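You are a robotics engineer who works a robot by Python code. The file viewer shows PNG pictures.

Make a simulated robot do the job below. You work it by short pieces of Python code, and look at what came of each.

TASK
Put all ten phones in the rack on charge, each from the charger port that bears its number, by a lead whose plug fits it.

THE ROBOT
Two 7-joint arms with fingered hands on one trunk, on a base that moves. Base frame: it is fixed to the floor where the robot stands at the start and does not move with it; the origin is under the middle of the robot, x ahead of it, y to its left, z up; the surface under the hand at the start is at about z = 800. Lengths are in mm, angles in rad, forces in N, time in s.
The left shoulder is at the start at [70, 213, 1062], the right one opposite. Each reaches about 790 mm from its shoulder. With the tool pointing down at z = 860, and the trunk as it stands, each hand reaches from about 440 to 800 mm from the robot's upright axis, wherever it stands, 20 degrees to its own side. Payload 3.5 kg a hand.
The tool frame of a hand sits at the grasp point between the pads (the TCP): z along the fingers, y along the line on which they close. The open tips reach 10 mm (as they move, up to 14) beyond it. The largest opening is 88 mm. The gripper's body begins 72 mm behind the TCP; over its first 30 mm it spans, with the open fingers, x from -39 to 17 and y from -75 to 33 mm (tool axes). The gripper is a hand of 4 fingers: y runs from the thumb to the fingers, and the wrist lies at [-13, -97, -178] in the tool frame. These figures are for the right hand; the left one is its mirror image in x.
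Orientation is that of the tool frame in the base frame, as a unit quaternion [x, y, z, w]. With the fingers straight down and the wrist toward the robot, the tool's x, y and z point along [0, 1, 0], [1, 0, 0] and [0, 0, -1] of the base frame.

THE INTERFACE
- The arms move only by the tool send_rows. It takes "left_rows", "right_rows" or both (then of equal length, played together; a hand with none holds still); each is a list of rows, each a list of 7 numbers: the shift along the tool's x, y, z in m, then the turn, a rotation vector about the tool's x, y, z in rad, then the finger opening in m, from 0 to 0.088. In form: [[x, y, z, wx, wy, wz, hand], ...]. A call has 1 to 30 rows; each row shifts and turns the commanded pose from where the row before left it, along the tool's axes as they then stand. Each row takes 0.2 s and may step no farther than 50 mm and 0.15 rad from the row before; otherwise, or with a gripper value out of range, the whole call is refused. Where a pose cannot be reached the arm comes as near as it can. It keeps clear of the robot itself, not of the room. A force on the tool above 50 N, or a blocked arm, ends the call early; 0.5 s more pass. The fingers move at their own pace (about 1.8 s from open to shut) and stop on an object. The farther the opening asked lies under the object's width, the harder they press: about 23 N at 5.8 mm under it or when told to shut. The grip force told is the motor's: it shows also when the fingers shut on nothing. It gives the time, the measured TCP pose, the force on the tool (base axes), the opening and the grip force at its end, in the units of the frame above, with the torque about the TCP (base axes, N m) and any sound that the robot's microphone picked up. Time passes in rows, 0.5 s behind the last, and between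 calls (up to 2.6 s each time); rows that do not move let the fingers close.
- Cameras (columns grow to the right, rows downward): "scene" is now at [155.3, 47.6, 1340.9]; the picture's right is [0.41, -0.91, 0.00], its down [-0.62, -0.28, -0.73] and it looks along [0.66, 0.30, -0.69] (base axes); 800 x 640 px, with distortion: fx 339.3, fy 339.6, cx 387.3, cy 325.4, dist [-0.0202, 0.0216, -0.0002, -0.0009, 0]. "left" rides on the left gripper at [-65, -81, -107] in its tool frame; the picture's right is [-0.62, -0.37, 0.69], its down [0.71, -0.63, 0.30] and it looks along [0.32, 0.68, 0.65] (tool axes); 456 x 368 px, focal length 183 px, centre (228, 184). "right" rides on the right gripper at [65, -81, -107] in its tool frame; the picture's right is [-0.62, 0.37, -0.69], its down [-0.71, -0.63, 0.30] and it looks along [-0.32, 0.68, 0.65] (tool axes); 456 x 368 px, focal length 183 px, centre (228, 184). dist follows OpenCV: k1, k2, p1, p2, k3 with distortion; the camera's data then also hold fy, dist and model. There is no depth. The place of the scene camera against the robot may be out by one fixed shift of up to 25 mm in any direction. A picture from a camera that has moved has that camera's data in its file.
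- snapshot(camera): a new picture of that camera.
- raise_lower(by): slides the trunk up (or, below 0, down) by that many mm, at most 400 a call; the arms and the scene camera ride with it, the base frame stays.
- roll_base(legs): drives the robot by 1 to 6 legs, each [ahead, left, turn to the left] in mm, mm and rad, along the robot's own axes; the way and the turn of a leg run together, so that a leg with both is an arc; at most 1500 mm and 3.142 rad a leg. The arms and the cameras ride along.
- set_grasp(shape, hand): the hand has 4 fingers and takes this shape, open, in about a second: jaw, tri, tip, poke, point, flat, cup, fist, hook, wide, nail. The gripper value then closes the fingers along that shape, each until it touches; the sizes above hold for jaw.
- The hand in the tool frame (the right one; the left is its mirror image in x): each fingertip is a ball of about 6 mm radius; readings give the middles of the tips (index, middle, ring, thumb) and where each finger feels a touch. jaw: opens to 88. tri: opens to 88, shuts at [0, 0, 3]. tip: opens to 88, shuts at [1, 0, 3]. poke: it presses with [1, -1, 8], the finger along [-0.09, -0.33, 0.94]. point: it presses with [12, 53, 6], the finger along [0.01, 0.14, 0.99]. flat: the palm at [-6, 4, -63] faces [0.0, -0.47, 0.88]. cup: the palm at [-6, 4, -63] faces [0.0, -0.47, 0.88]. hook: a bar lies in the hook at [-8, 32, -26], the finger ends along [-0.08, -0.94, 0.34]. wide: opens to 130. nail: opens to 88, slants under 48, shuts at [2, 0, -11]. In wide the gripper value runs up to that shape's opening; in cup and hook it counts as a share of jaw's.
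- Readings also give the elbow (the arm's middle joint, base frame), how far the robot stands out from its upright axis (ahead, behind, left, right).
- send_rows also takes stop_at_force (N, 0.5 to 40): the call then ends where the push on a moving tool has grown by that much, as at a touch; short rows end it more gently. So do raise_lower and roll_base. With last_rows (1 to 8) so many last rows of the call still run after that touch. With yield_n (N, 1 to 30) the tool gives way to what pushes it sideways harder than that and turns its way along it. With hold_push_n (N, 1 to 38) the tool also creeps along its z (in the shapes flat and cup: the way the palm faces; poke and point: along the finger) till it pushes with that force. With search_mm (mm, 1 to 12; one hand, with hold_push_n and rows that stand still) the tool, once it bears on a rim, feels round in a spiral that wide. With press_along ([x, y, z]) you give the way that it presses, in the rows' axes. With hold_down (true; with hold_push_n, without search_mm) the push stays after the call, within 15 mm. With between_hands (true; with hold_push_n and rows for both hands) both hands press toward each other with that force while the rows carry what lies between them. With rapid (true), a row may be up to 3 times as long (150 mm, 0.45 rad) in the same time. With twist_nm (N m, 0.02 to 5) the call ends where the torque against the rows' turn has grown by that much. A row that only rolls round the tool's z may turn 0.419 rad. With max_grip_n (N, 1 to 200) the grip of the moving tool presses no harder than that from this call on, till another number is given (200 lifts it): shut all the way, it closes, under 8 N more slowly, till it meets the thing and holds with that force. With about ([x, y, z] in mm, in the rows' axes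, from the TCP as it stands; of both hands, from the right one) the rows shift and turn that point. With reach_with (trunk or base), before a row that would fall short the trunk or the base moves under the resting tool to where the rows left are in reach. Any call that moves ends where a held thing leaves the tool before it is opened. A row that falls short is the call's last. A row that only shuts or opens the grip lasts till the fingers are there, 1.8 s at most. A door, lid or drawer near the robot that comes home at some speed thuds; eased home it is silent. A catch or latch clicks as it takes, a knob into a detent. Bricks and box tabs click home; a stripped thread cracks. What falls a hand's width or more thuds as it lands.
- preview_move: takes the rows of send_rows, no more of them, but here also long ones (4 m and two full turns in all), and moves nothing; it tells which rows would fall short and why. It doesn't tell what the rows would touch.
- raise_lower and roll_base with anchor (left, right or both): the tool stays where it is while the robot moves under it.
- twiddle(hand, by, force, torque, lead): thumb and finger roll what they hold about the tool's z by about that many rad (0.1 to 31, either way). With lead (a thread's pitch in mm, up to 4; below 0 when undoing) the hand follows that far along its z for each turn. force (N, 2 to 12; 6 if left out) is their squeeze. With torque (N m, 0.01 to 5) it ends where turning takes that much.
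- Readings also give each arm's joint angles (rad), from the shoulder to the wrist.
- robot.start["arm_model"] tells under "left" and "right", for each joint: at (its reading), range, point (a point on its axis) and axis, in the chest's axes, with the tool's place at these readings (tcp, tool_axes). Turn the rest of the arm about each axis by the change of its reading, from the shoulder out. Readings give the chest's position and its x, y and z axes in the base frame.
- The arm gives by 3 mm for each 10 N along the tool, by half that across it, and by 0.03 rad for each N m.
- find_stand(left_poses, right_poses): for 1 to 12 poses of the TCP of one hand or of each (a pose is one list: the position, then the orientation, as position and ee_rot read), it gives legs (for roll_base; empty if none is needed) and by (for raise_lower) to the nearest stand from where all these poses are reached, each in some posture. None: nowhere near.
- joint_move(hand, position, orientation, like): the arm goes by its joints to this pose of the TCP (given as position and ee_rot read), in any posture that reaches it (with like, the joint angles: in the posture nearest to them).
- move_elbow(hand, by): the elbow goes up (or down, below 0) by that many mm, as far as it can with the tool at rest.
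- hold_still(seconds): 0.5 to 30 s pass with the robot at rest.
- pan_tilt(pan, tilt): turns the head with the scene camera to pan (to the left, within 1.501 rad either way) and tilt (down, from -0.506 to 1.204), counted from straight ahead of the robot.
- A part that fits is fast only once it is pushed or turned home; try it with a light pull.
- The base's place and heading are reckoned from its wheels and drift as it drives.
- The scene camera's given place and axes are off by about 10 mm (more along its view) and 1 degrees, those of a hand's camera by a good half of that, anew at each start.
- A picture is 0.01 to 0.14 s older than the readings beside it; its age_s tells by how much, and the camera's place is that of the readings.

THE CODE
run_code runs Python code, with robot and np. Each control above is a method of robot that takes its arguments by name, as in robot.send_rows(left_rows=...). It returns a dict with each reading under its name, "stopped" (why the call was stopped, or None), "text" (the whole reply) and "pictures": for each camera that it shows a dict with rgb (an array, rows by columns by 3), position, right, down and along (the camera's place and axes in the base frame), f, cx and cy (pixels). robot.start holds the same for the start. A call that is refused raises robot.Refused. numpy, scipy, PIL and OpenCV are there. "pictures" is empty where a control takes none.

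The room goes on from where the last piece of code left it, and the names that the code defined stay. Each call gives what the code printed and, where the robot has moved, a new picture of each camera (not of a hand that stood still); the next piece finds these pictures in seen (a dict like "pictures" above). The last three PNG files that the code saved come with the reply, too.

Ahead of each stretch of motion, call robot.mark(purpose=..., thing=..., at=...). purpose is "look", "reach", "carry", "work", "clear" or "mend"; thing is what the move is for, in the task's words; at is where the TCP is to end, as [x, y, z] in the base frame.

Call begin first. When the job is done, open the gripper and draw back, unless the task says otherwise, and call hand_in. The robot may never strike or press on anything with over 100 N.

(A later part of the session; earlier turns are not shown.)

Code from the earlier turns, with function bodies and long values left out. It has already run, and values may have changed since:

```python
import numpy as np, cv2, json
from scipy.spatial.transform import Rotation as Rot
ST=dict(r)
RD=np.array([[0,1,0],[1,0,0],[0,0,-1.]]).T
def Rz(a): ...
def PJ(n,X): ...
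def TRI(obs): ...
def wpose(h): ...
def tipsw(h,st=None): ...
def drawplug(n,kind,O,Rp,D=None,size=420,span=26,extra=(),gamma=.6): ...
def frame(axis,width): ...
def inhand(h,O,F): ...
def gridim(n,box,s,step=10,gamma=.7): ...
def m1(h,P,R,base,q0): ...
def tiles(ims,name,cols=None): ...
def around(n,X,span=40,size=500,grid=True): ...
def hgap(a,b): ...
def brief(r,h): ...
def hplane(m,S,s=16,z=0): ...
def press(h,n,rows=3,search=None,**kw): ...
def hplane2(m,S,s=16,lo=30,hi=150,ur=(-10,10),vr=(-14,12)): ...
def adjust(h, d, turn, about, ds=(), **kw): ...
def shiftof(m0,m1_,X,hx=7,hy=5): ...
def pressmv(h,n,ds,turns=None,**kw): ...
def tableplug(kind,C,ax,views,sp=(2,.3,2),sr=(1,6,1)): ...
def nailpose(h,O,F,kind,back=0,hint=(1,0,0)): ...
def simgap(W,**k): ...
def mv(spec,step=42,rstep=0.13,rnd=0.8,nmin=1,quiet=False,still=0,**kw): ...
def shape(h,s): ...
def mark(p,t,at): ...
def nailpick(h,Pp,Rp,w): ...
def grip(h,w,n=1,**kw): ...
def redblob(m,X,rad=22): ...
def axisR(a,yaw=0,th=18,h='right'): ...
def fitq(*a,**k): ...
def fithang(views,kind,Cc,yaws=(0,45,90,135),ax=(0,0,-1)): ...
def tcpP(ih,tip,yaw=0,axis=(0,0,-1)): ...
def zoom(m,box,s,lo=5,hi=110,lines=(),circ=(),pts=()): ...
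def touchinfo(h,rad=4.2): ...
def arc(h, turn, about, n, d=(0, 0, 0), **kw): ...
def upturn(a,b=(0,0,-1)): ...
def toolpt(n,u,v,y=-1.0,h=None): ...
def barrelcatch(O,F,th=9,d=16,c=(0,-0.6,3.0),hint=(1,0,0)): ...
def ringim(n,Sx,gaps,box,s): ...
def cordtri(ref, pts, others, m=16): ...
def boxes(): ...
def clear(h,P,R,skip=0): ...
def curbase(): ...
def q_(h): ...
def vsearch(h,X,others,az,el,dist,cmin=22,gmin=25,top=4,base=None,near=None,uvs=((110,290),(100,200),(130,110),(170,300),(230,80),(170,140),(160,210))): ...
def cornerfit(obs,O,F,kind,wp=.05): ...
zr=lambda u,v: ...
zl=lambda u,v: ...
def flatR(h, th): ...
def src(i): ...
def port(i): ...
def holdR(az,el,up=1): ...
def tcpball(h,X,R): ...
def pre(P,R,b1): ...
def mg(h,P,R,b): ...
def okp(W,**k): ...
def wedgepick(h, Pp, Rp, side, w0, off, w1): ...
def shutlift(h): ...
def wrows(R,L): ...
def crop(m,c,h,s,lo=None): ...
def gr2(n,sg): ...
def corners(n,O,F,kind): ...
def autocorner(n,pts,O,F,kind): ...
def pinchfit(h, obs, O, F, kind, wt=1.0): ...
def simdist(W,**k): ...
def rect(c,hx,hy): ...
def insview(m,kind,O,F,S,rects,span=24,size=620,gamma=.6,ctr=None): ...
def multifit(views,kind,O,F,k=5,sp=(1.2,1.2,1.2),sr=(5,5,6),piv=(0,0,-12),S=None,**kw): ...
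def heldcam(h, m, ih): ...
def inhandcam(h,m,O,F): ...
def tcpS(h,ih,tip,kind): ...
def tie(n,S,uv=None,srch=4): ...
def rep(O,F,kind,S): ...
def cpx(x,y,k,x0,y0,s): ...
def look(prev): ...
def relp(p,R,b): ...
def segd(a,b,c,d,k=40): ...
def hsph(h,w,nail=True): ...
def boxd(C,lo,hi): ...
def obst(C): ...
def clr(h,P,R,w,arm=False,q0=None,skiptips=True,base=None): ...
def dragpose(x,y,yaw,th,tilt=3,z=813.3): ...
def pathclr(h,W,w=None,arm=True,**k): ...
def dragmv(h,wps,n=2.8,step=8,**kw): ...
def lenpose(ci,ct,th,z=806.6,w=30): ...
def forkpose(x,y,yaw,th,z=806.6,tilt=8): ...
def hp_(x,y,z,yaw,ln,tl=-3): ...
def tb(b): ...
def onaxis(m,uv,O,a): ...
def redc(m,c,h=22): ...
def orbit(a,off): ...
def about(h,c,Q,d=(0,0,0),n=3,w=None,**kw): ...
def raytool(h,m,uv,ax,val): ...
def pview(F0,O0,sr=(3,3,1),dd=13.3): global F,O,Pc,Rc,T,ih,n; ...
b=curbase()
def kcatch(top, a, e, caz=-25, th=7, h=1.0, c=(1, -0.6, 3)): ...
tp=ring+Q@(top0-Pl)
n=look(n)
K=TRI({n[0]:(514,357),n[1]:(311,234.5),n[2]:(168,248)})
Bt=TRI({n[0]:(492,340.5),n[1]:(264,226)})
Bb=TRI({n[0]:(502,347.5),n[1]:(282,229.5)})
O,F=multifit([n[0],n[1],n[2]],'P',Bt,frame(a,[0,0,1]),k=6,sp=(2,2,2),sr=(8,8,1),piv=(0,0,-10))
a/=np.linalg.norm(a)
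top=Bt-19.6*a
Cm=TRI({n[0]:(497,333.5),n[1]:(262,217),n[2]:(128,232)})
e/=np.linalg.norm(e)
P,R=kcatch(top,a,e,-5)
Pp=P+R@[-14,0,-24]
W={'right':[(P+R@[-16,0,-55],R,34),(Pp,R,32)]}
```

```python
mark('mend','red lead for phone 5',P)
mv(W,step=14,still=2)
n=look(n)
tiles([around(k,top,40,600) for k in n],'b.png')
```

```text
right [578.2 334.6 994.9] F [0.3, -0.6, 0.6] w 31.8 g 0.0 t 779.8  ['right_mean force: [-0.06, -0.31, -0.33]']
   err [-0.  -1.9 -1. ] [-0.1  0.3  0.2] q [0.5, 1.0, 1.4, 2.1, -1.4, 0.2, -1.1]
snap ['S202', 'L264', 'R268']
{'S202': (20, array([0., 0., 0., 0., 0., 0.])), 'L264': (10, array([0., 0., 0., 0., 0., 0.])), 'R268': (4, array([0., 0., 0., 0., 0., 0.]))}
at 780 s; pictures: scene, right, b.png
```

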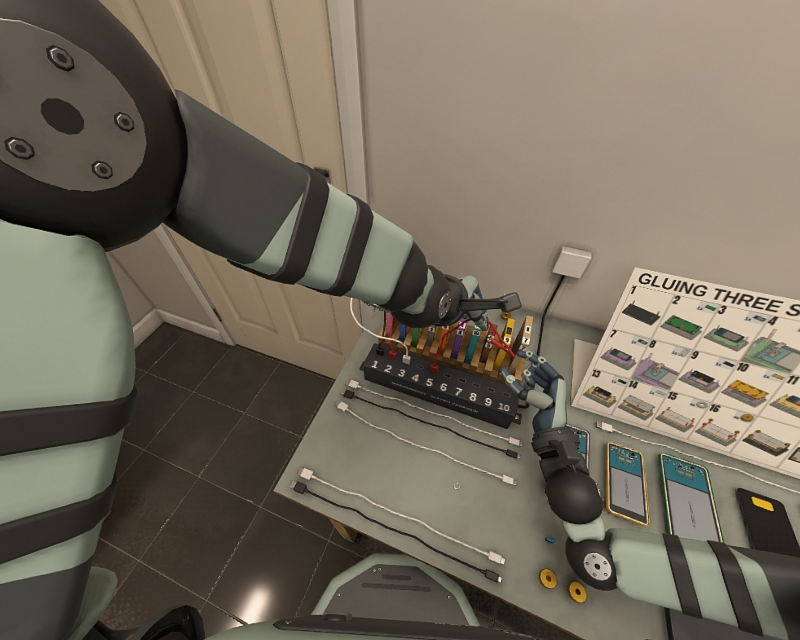

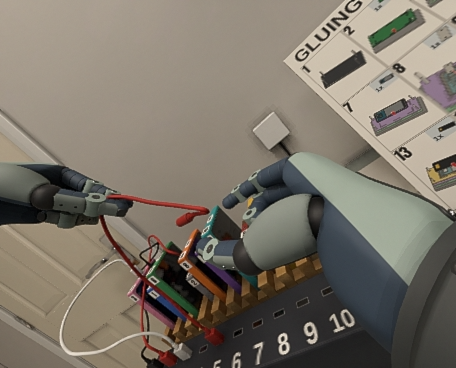

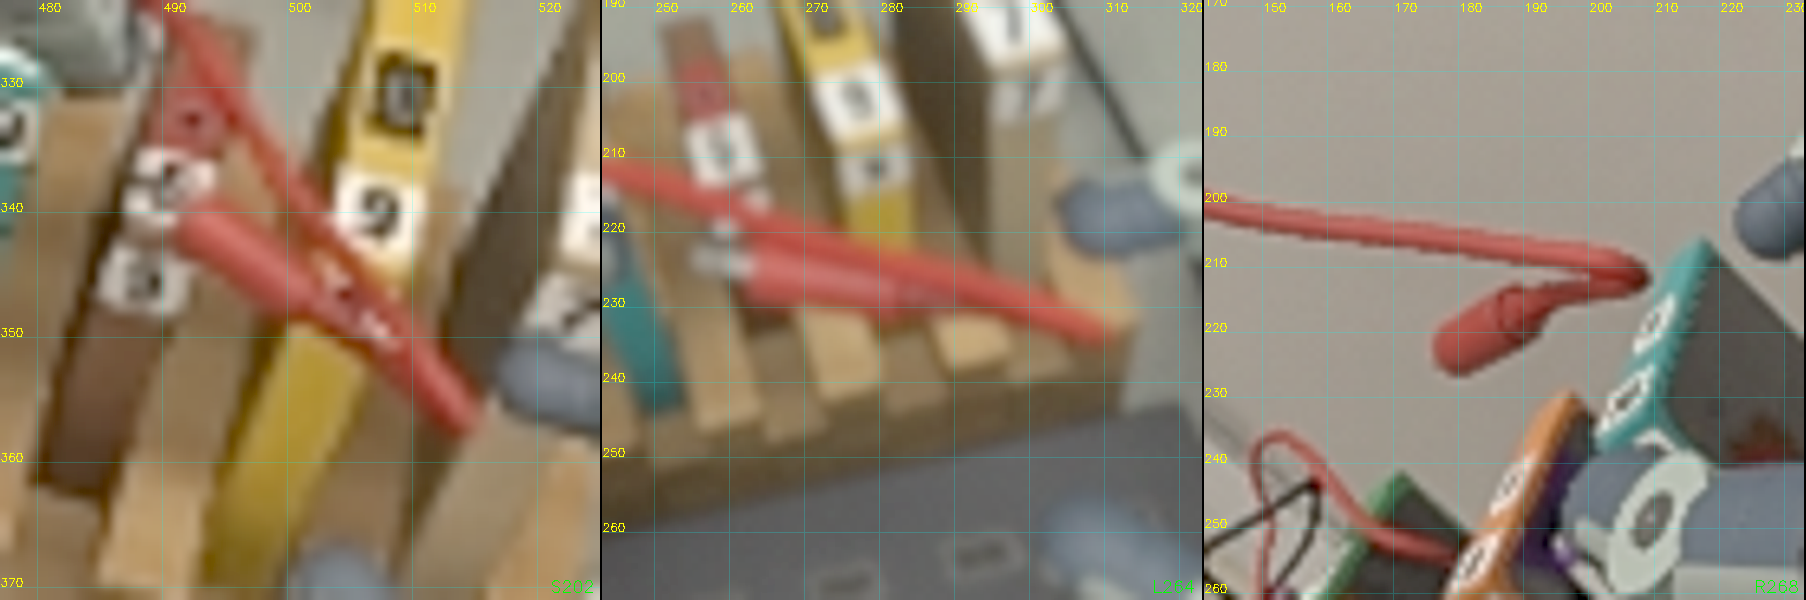

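```python
Bt=TRI({n[0]:(492,340.7),n[1]:(263,226),n[2]:(179.3,222.7)});print('front',Bt,[PJ(k,Bt).round(1) for k in n])
Bb=TRI({n[0]:(501.5,347.3),n[1]:(282,229.2),n[2]:(189.3,216.8)});print('top',Bb,[PJ(k,Bb).round(1) for k in n],np.linalg.norm(Bt-Bb))
a=Bt-Bb;a/=np.linalg.norm(a)
O,F=multifit([n[0],n[2]],'P',Bt,frame(a,[0,0,1]),k=6,sp=(.8,.8,.8),sr=(3,3,1),piv=(0,0,-10))
print(O,F[:,2],a,O-19.6*F[:,2])
T=tipsw('right')
tiles([drawplug(k,'P',O,F,size=450,span=40,extra=[(T[0],5),(T[3],5)]) for k in n],'a.png')
print(inhandcam('right',n[2],O-19.6*F[:,2],F)[0],inhand('right',O-19.6*F[:,2],F)[0])
```

```text
front [ 596.43  378.07 1011.75] [array([491.5, 340.7]), array([263.4, 226. ]), array([179.4, 222.1])]
top [ 588.88  360.58 1011.51] [array([501. , 347.5]), array([282.4, 228.7]), array([189.3, 216.6])] 19.053513684126735
93.4 tip [ 600.4  385.9 1010.2] tilt [23.8 52.1] yaw 7.1
93.3 tip [ 600.3  385.8 1010.4] tilt [24. 52.] yaw 26.4
92.4 tip [ 600.5  386.2 1010.7] tilt [23.8 52.1] yaw -27.2
92.4 tip [ 600.7  386.3 1010.6] tilt [23.6 52.2] yaw 10.8
[ 596.49  377.43 1010.54] [ 0.42  0.91 -0.04] [0.4  0.92 0.01] [ 588.35  359.61 1011.31]
in hand right [13.34  0.01 28.87] axis [-0.16 -0.    0.99] width [0.98 0.14 0.16]
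[13.02 -2.43 29.39] [13.34  0.01 28.87]
at 780 s; pictures: a.png
```

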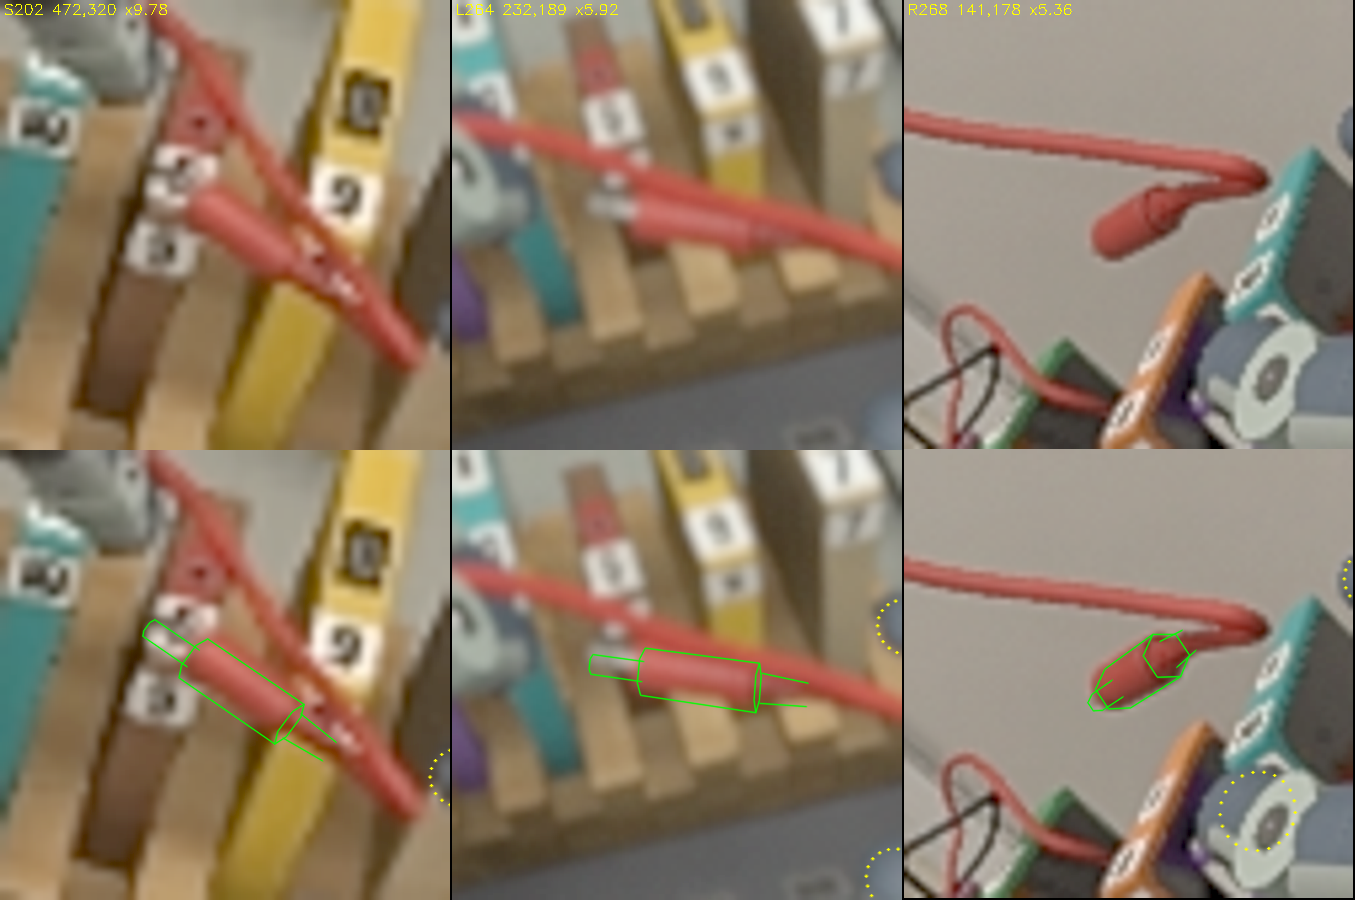

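```python
Pr,Rr=wpose('right');Pn=Pr+Rr@[12.0,-.6,24.8]
mv({'right':[(Pr+Rr@[4,-.3,16],Rr,26),(Pn,Rr,20)]},step=8,still=2)
n=look(n);T=tipsw('right');print(ST['right_fingertips'])
O,F=multifit([n[0],n[2]],'P',O,F,k=6,sp=(.8,.8,.8),sr=(2,2,1),piv=(0,0,-10))
print(inhandcam('right',n[2],O-19.6*F[:,2],F)[0],inhand('right',O-19.6*F[:,2],F)[0])
Pc,Rc=heldcam('right',n[2],(np.zeros(3),np.eye(3)));Tc=Pc+np.array(ST['right_fingertips'])@Rc.T
tiles([drawplug(k,'P',O,F,size=450,span=30,extra=[(X[0],5),(X[3],5)]) for k,X in zip(n,(T,T,Tc))],'a.png')
```

```text
right [ 586.5  356.3 1009.3] F [0.2, -0.7, -0.2] w 17.5 g 0.0 t 781.7  ['right_mean force: [0.06, 0.2, -0.04]']
   err [ 0.6  0.1 -0.5] [-0.2  0.2  0.1] q [0.5, 0.9, 1.6, 2.1, -1.3, 0.3, -1.1]
snap ['S203', 'L265', 'R269']
{'S203': (18, array([0., 0., 0., 0., 0., 0.])), 'L265': (10, array([0., 0., 0., 0., 0., 0.])), 'R269': (1, array([0., 0., 0., 0., 0., 0.]))}
[[1.0, 15.4, 3.8], [-6.8, -3.7, -40.3], [-21.4, -5.6, -46.1], [0.0, -16.7, 3.0]]
89.3 tip [ 600.8  385.8 1010.6] tilt [23.9 52.1] yaw -8.4
89.2 tip [ 600.9  385.7 1010.4] tilt [24.2 51.9] yaw 1.7
88.5 tip [ 600.3  385.3 1010.7] tilt [23.7 52.2] yaw -13.7
88.0 tip [ 601.2  385.7 1010.3] tilt [24.5 51.8] yaw -4.6
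in hand right [1.43 0.59 4.06] axis [-0.14 -0.    0.99] width [0.98 0.15 0.14]
[ 1.26 -1.78  4.5 ] [1.43 0.59 4.06]
at 782 s; pictures: scene, right, a.png
```

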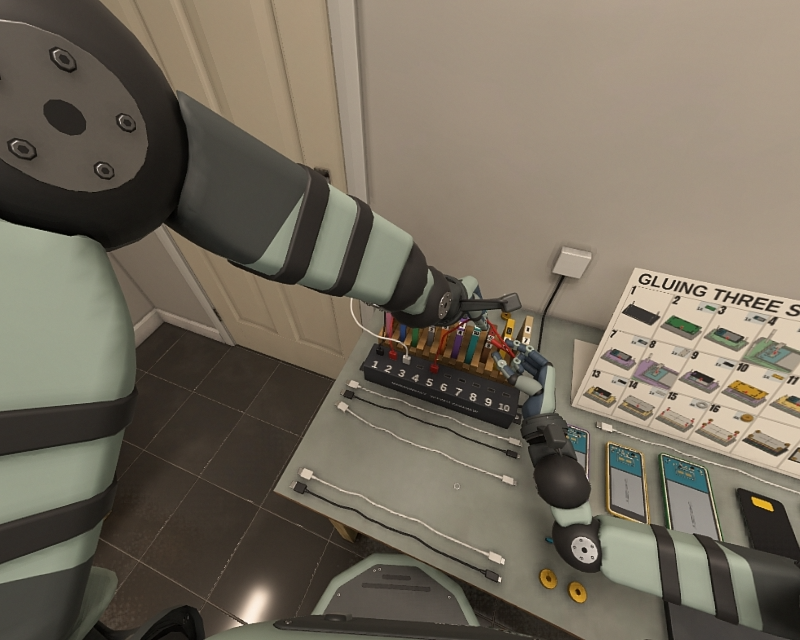

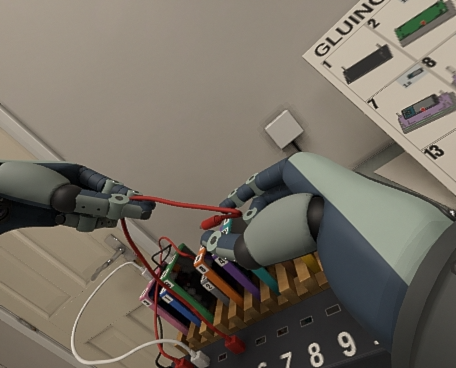

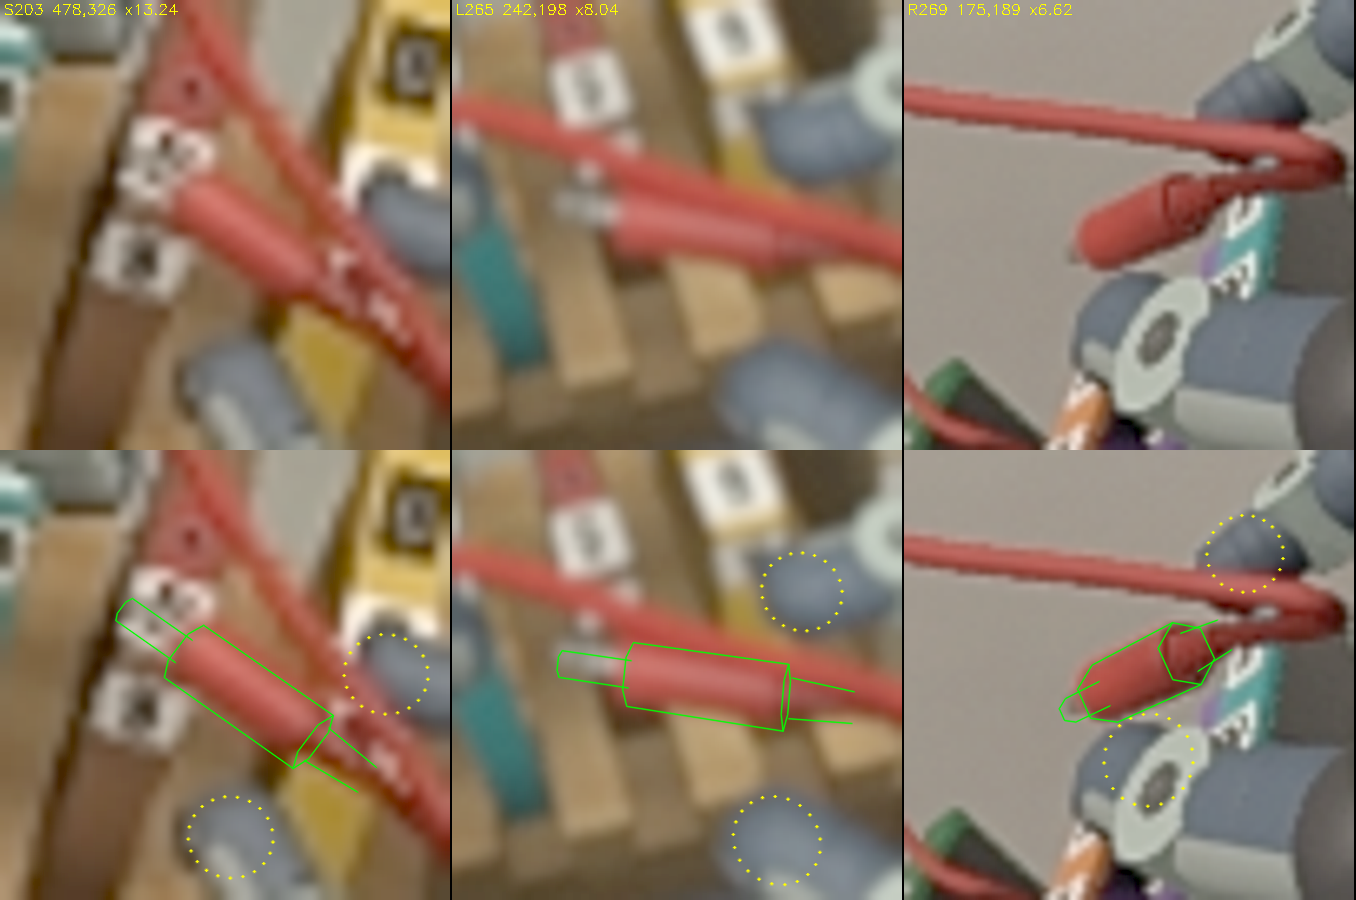

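```python
grip('right',0,max_grip_n=7)
n=look(n);T=tipsw('right');print(ST['right_fingertips'])
O,F=multifit([n[0],n[2],n[1]],'P',O,F,k=6,sp=(.8,.8,.8),sr=(2,2,1),piv=(0,0,-10))
print(inhandcam('right',n[2],O-19.6*F[:,2],F)[0],inhand('right',O-19.6*F[:,2],F)[0])
Pc,Rc=heldcam('right',n[2],(np.zeros(3),np.eye(3)));Tc=Pc+np.array(ST['right_fingertips'])@Rc.T
tiles([drawplug(k,'P',O,F,size=450,span=30,extra=[(X[0],5),(X[3],5)]) for k,X in zip(n,(T,T,Tc))],'a.png')
```

```text
right [ 586.7  356.2 1009.4] F [-0.2, 0.3, -0.2] w 0.0 g 6.7 t 782.8  ['right_mean force: [0.19, 0.24, 0.08]', 'right_touch: [[2.2, 0.9, 4.1], -, -, [0.7, -3.8, 4.0]]']
   tips [[1.9, 5.4, 3.5], [-7.0, -3.8, -41.1], [-21.3, -5.6, -46.7], [0.2, -8.0, 3.2]]
snap ['S204', 'L266', 'R270']
{'S204': (18, array([0., 0., 0., 0., 0., 0.])), 'L266': (11, array([0., 0., 0., 0., 0., 0.])), 'R270': (0, array([0., 0., 0., 0., 0., 0.]))}
[[1.9, 5.4, 3.5], [-7.0, -3.8, -41.1], [-21.3, -5.6, -46.7], [0.2, -8.0, 3.2]]
89.1 tip [ 601.1  387.6 1010. ] tilt [23.7 52.1] yaw -3.2
88.1 tip [ 601.1  387.2 1009.8] tilt [23.7 52.1] yaw -3.8
87.4 tip [ 600.7  385.9 1009.8] tilt [23.9 52. ] yaw -2.4
86.9 tip [ 600.8  385.7 1010.1] tilt [24. 52.] yaw -24.6
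in hand right [0.73 0.24 5.74] axis [-0.15 -0.    0.99] width [0.98 0.14 0.15]
[ 0.54 -2.13  6.18] [0.73 0.24 5.74]
at 783 s; pictures: scene, right, a.png
```

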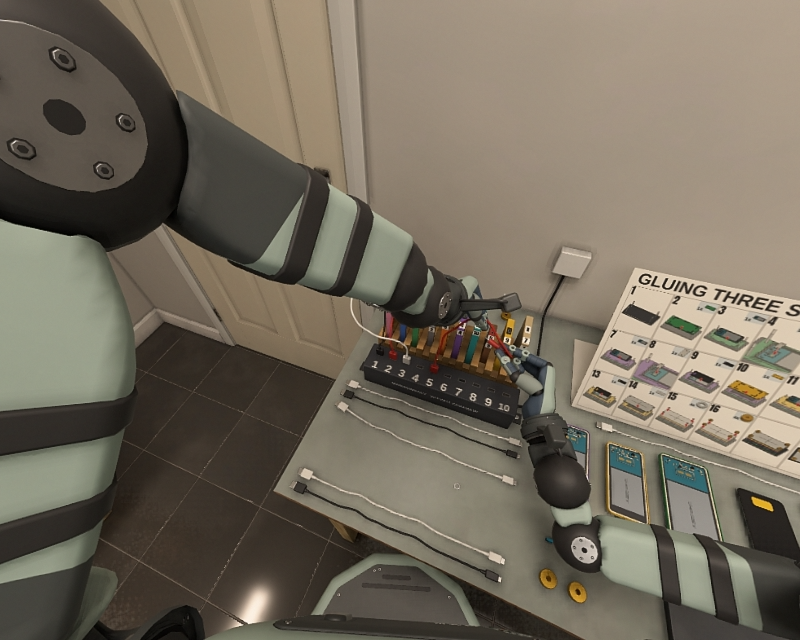

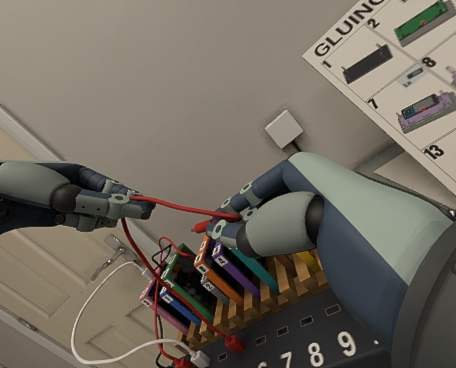

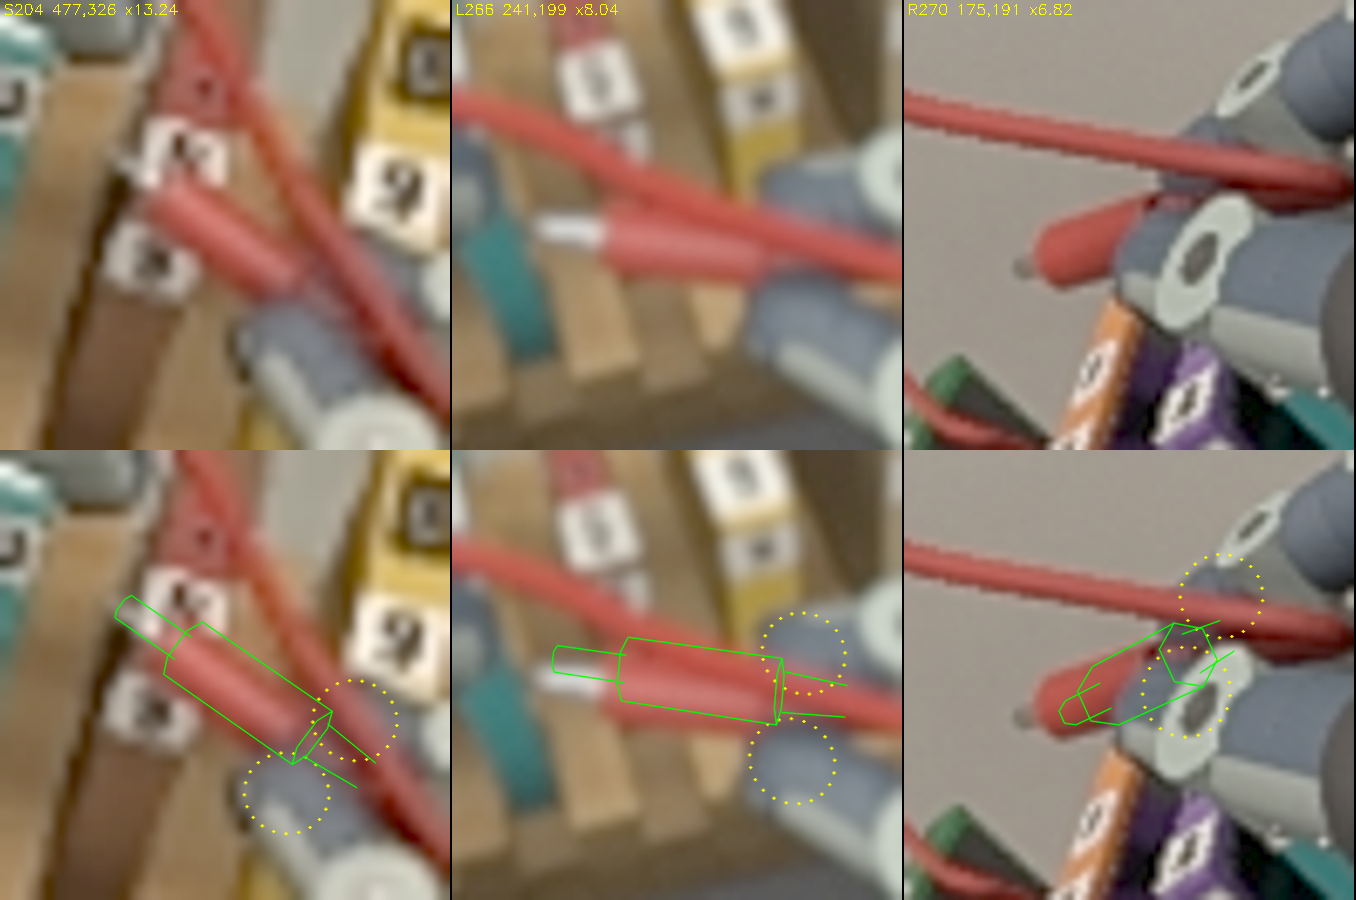

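```python
Bt=TRI({n[0]:(489.2,341),n[1]:(260.2,228.5),n[2]:(198.3,228.7)});print('front',Bt,[PJ(k,Bt).round(1) for k in n])
Pt_=TRI({n[0]:(486,338.3),n[1]:(251.9,227.4),n[2]:(192.3,230.1)});print('pin',Pt_,[PJ(k,Pt_).round(1) for k in n],np.linalg.norm(Pt_-Bt))
a=Pt_-T[[0,3]].mean(0);print(np.linalg.norm(a));a/=np.linalg.norm(a)
O,F=multifit([n[0],n[2],n[1]],'P',Bt,frame(a,[0,0,1]),k=6,sp=(.6,.6,.6),sr=(2,2,1),piv=(0,0,0))
print(inhandcam('right',n[2],O-19.6*F[:,2],F)[0],inhand('right',O-19.6*F[:,2],F)[0])
tiles([drawplug(k,'P',O,F,size=450,span=30,extra=[(X[0],5),(X[3],5)]) for k,X in zip(n,(T,T,Tc))],'a.png')
```

```text
front [ 593.33  381.86 1013.73] [array([489.1, 340.9]), array([260.3, 228.6]), array([198.4, 228.5])]
pin [ 595.59  388.95 1015.44] [array([485.4, 338. ]), array([252.8, 227.5]), array([192.4, 229.9])] 7.626775280330928
30.902694644930893
122.3 tip [ 596.1  390.7 1015.2] tilt [17.7 53.8] yaw -17.6
119.5 tip [ 595.7  390.4 1015.3] tilt [19.4 53.3] yaw -17.8
118.9 tip [ 596.   390.4 1014.9] tilt [19.6 53.3] yaw -9.1
118.3 tip [ 595.9  390.4 1015.1] tilt [17. 54.] yaw -8.8
in hand right [ 0.85 -2.52  7.01] axis [ 0.04 -0.1   0.99] width [ 0.99  0.1  -0.03]
[ 0.65 -4.89  7.44] [ 0.85 -2.52  7.01]
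at 783 s; pictures: a.png
```

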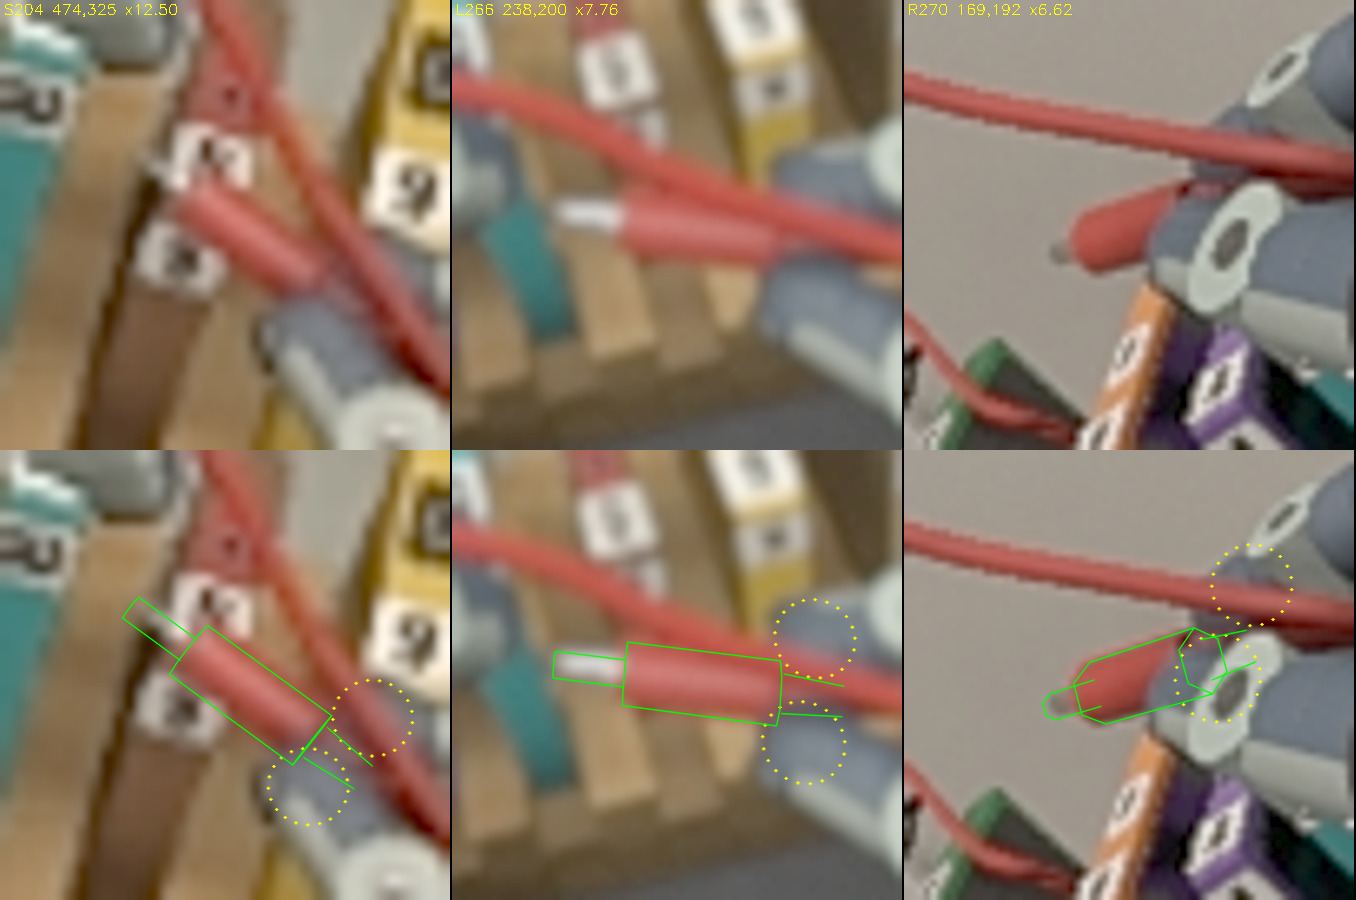

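```python
Pr,Rr=wpose('right');Pl,Rl=wpose('left');ih0=inhandcam('right',n[2],O,F)
C1=Pl+Rl@[0,0,-5];print('ring in tool',Rr.T@(C1-Pr),'C1',C1)
from scipy.spatial.transform import Slerp
Rf=Rz(5)@RD
SL=Slerp([0,1],Rot.from_matrix([Rr,Rf]))
for s in(0,.2,.4,.6,.8,1):
    R=SL(s).as_matrix()
    kk=Pr+Rr@[0,0,-20]+np.array([6,0,0])*s+np.array([0,4,-2])*s
    P=kk-R@[0,0,-20];v=R.T@(C1-kk)
    print(s,P.round(0),'ring from kink',v.round(0),'r %.0f alpha %.0f az %.0f'%(np.linalg.norm(v),np.degrees(np.arctan2(np.hypot(v[0],v[1]),v[2])),np.degrees(np.arctan2(v[1],v[0]))),round(hgap(('left',Pl,Rl),('right',P,R))),m1('right',P,R,b,q_('right')))
```

```text
ring in tool [ 50.87 -15.03  48.85] C1 [ 586.68  402.86 1064.36]
0 [ 587.  356. 1009.] ring from kink [ 51. -15.  69.] r 87 alpha 38 az -16 43 0.35
0.2 [ 587.  357. 1002.] ring from kink [71. -6. 49.] r 86 alpha 56 az -5 48 0.21
0.4 [586. 356. 996.] ring from kink [83.  2. 22.] r 86 alpha 75 az 1 54 0.11
0.6 [586. 353. 990.] ring from kink [85.  7. -7.] r 86 alpha 95 az 5 41 0.09
0.8 [585. 348. 987.] ring from kink [ 77.   9. -35.] r 85 alpha 115 az 7 32 0.15
1 [585. 342. 985.] ring from kink [ 60.   7. -59.] r 85 alpha 134 az 7 -8 0.0
at 783 s; pictures: none, as the robot has not moved
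```

```python
k0=Pr+Rr@[0,0,-20]
def kp(s,d=(0,0,0)):
    R=SL(s).as_matrix();kk=k0+np.array([6,4,-2.])*s+np.array(d,float)+[0,2,2];return (kk-R@[0,0,-20],R,0)
mark('mend','red lead for phone 5',kp(.36)[0])
mv({'right':[kp(.18),kp(.36)]},step=10,rstep=.09,still=1,max_grip_n=7)
n=look(n);print(ST['right_fingertips'],[l for l in ST['text'].split('\n') if 'touch' in l] if 'text' in ST else '')
O,F=heldcam('right',n[2],ih0)
tiles([drawplug(k,'P',O,F,size=450,span=40) for k in n],'a.png')
```

```text
right [586.3 358.  998.9] F [0.0, -0.2, -0.1] w 0.0 g 6.8 t 784.9  ['right_touch: [[1.5, 0.8, 4.8], -, -, [0.2, -5.5, 4.0]]']
   err [-0.3 -1.6 -0.2] [-0.   0.2 -0.1] q [0.8, 1.2, 1.6, 2.4, -0.7, 0.8, -1.2]
snap ['S205', 'L267', 'R271']
{'S205': (20, array([0., 0., 0., 0., 0., 0.])), 'L267': (11, array([0., 0., 0., 0., 0., 0.])), 'R271': (11, array([0., 0., 0., 0., 0., 0.]))}
[[3.4, 3.4, 3.3], [-6.8, -0.7, -48.8], [-21.4, -4.2, -55.2], [-1.1, -8.0, 2.2]] ['right_touch: [[1.5, 0.8, 4.8], -, -, [0.2, -5.5, 4.0]]']
at 785 s; pictures: scene, right, a.png
```

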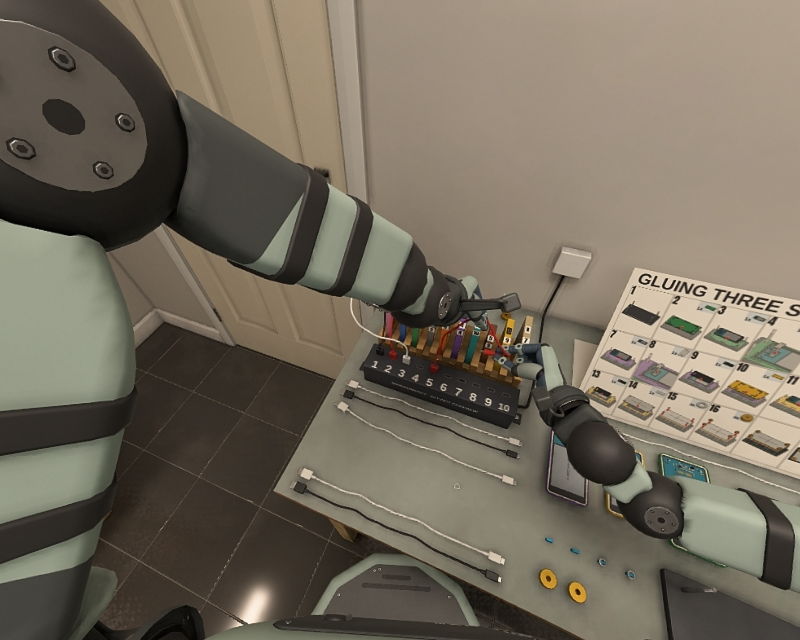

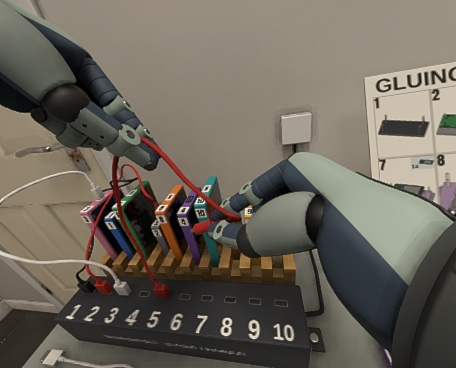

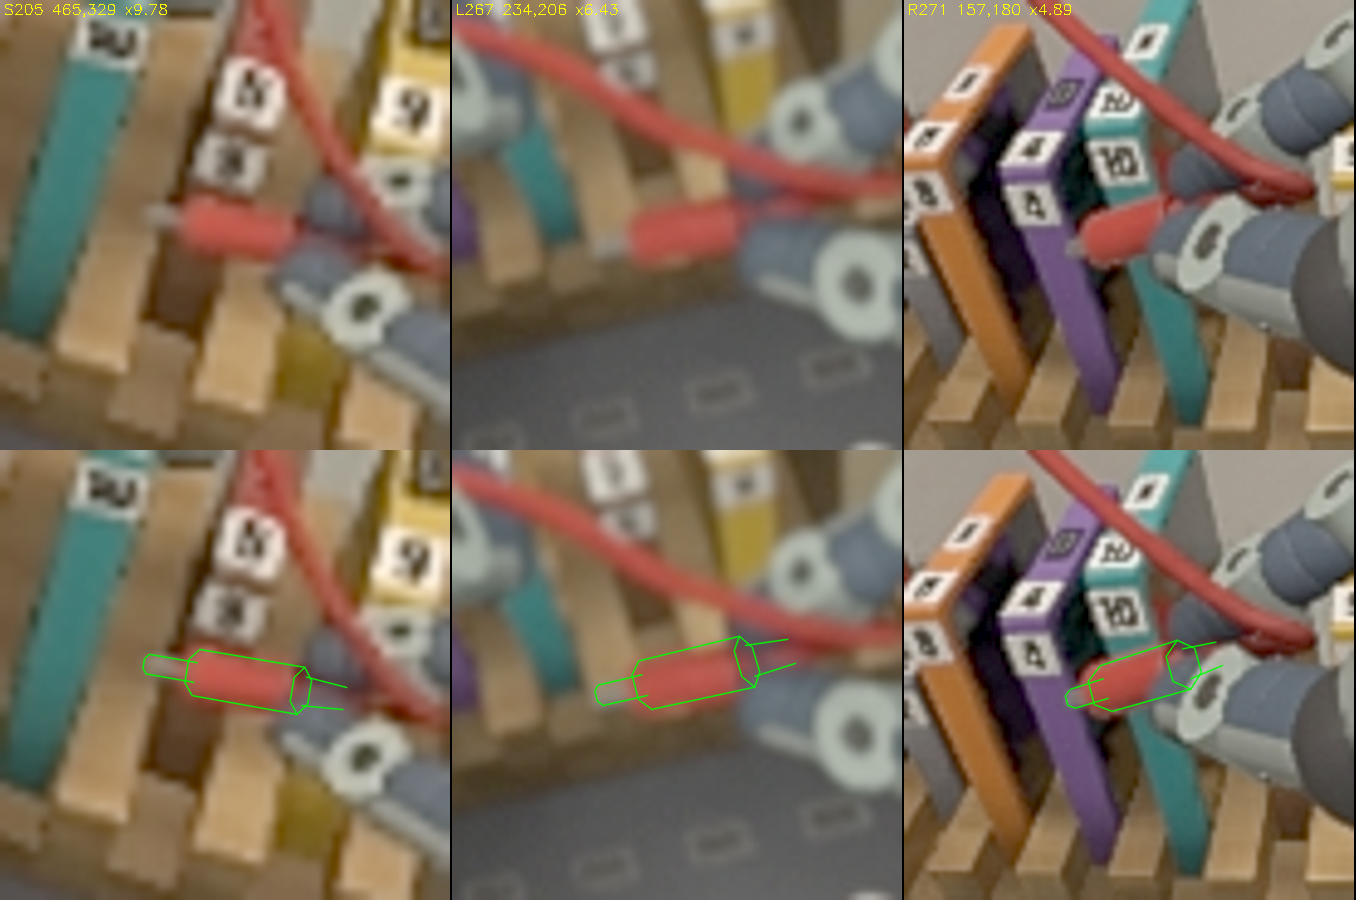

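```python
r=grip('right',0,n=2,max_grip_n=4)
n=look(n);print(ST['right_fingertips'],[l for l in ST['text'].split('\n') if 'touch' in l])
O,F=heldcam('right',n[2],ih0)
tiles([drawplug(k,'P',O,F,size=450,span=30) for k in n],'a.png')
```

```text
right [586.3 358.1 999. ] F [-0.4, -0.1, 1.1] w 0.0 g 4.2 t 785.8  ['right_mean force: [0.0, -0.18, 0.05]', 'right_touch: [[1.2, -1.4, 4.5], -, -, [-1.8, -5.8, 2.4]]']
   tips [[0.6, 3.4, 2.3], [-6.8, -1.8, -48.2], [-21.0, -4.3, -53.4], [-1.8, -8.8, 2.2]]
snap ['S206', 'L268', 'R272']
{'S206': (20, array([0., 0., 0., 0., 0., 0.])), 'L268': (11, array([0., 0., 0., 0., 0., 0.])), 'R272': (11, array([0., 0., 0., 0., 0., 0.]))}
[[0.6, 3.4, 2.3], [-6.8, -1.8, -48.2], [-21.0, -4.3, -53.4], [-1.8, -8.8, 2.2]] ['right_touch: [[1.2, -1.4, 4.5], -, -, [-1.8, -5.8, 2.4]]']
at 786 s; pictures: scene, a.png
```

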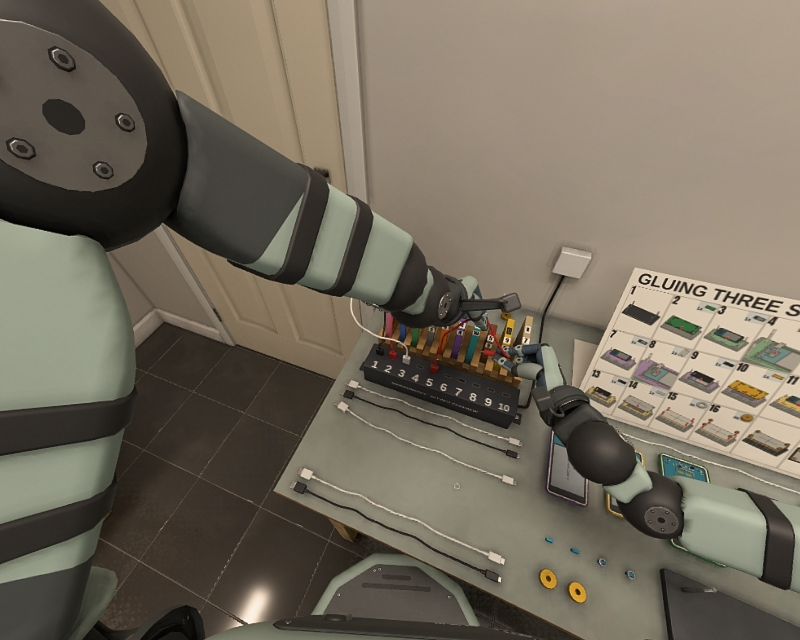

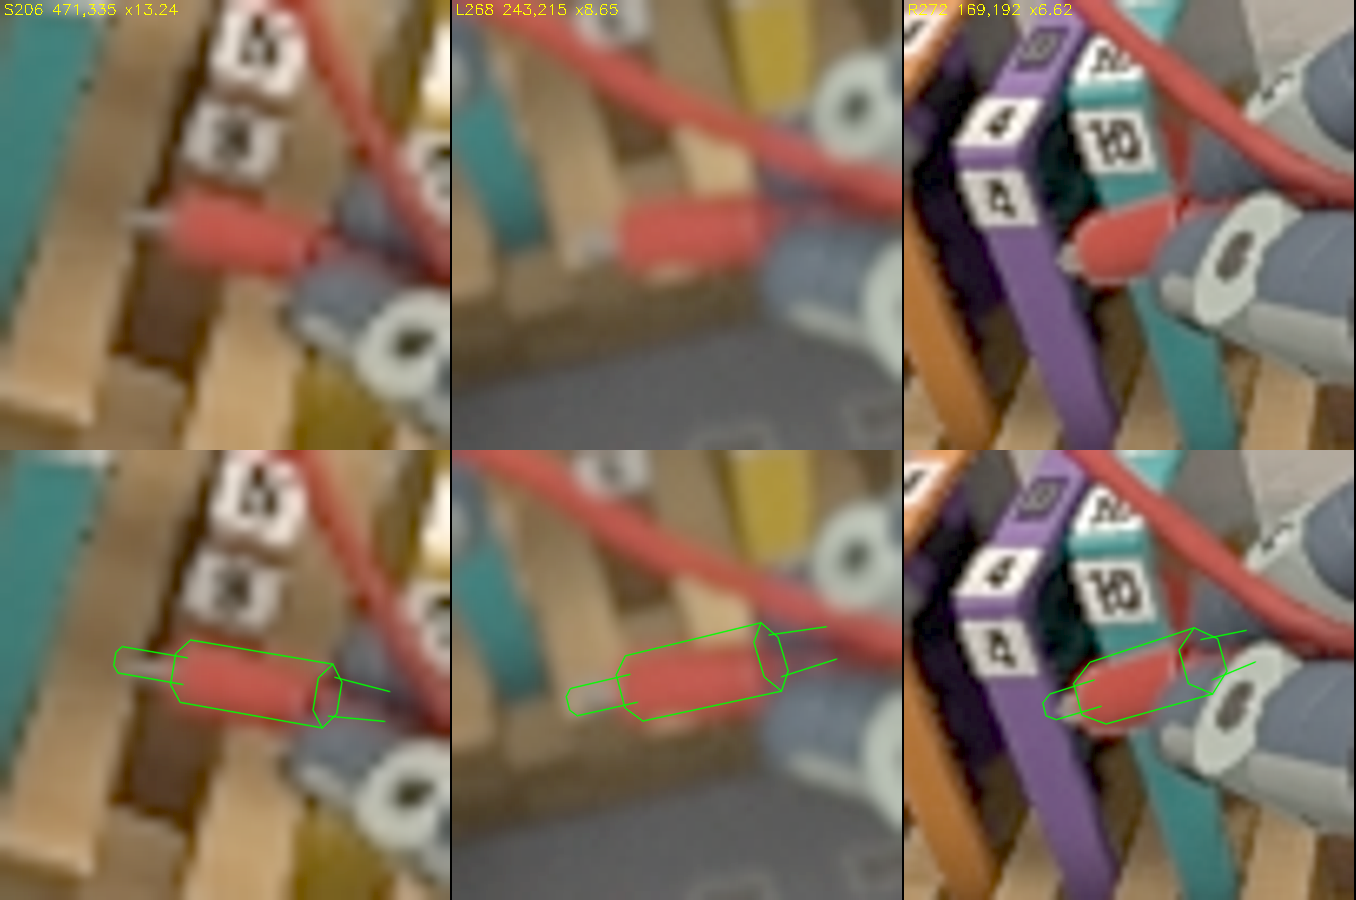

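```python
tiles([gridim(n[0],(475,310,530,370),11,10),gridim(n[1],(225,190,335,260),7,10),gridim(n[2],(135,130,255,240),6,10)],'b.png')
```

```text
at 786 s; pictures: b.png
```

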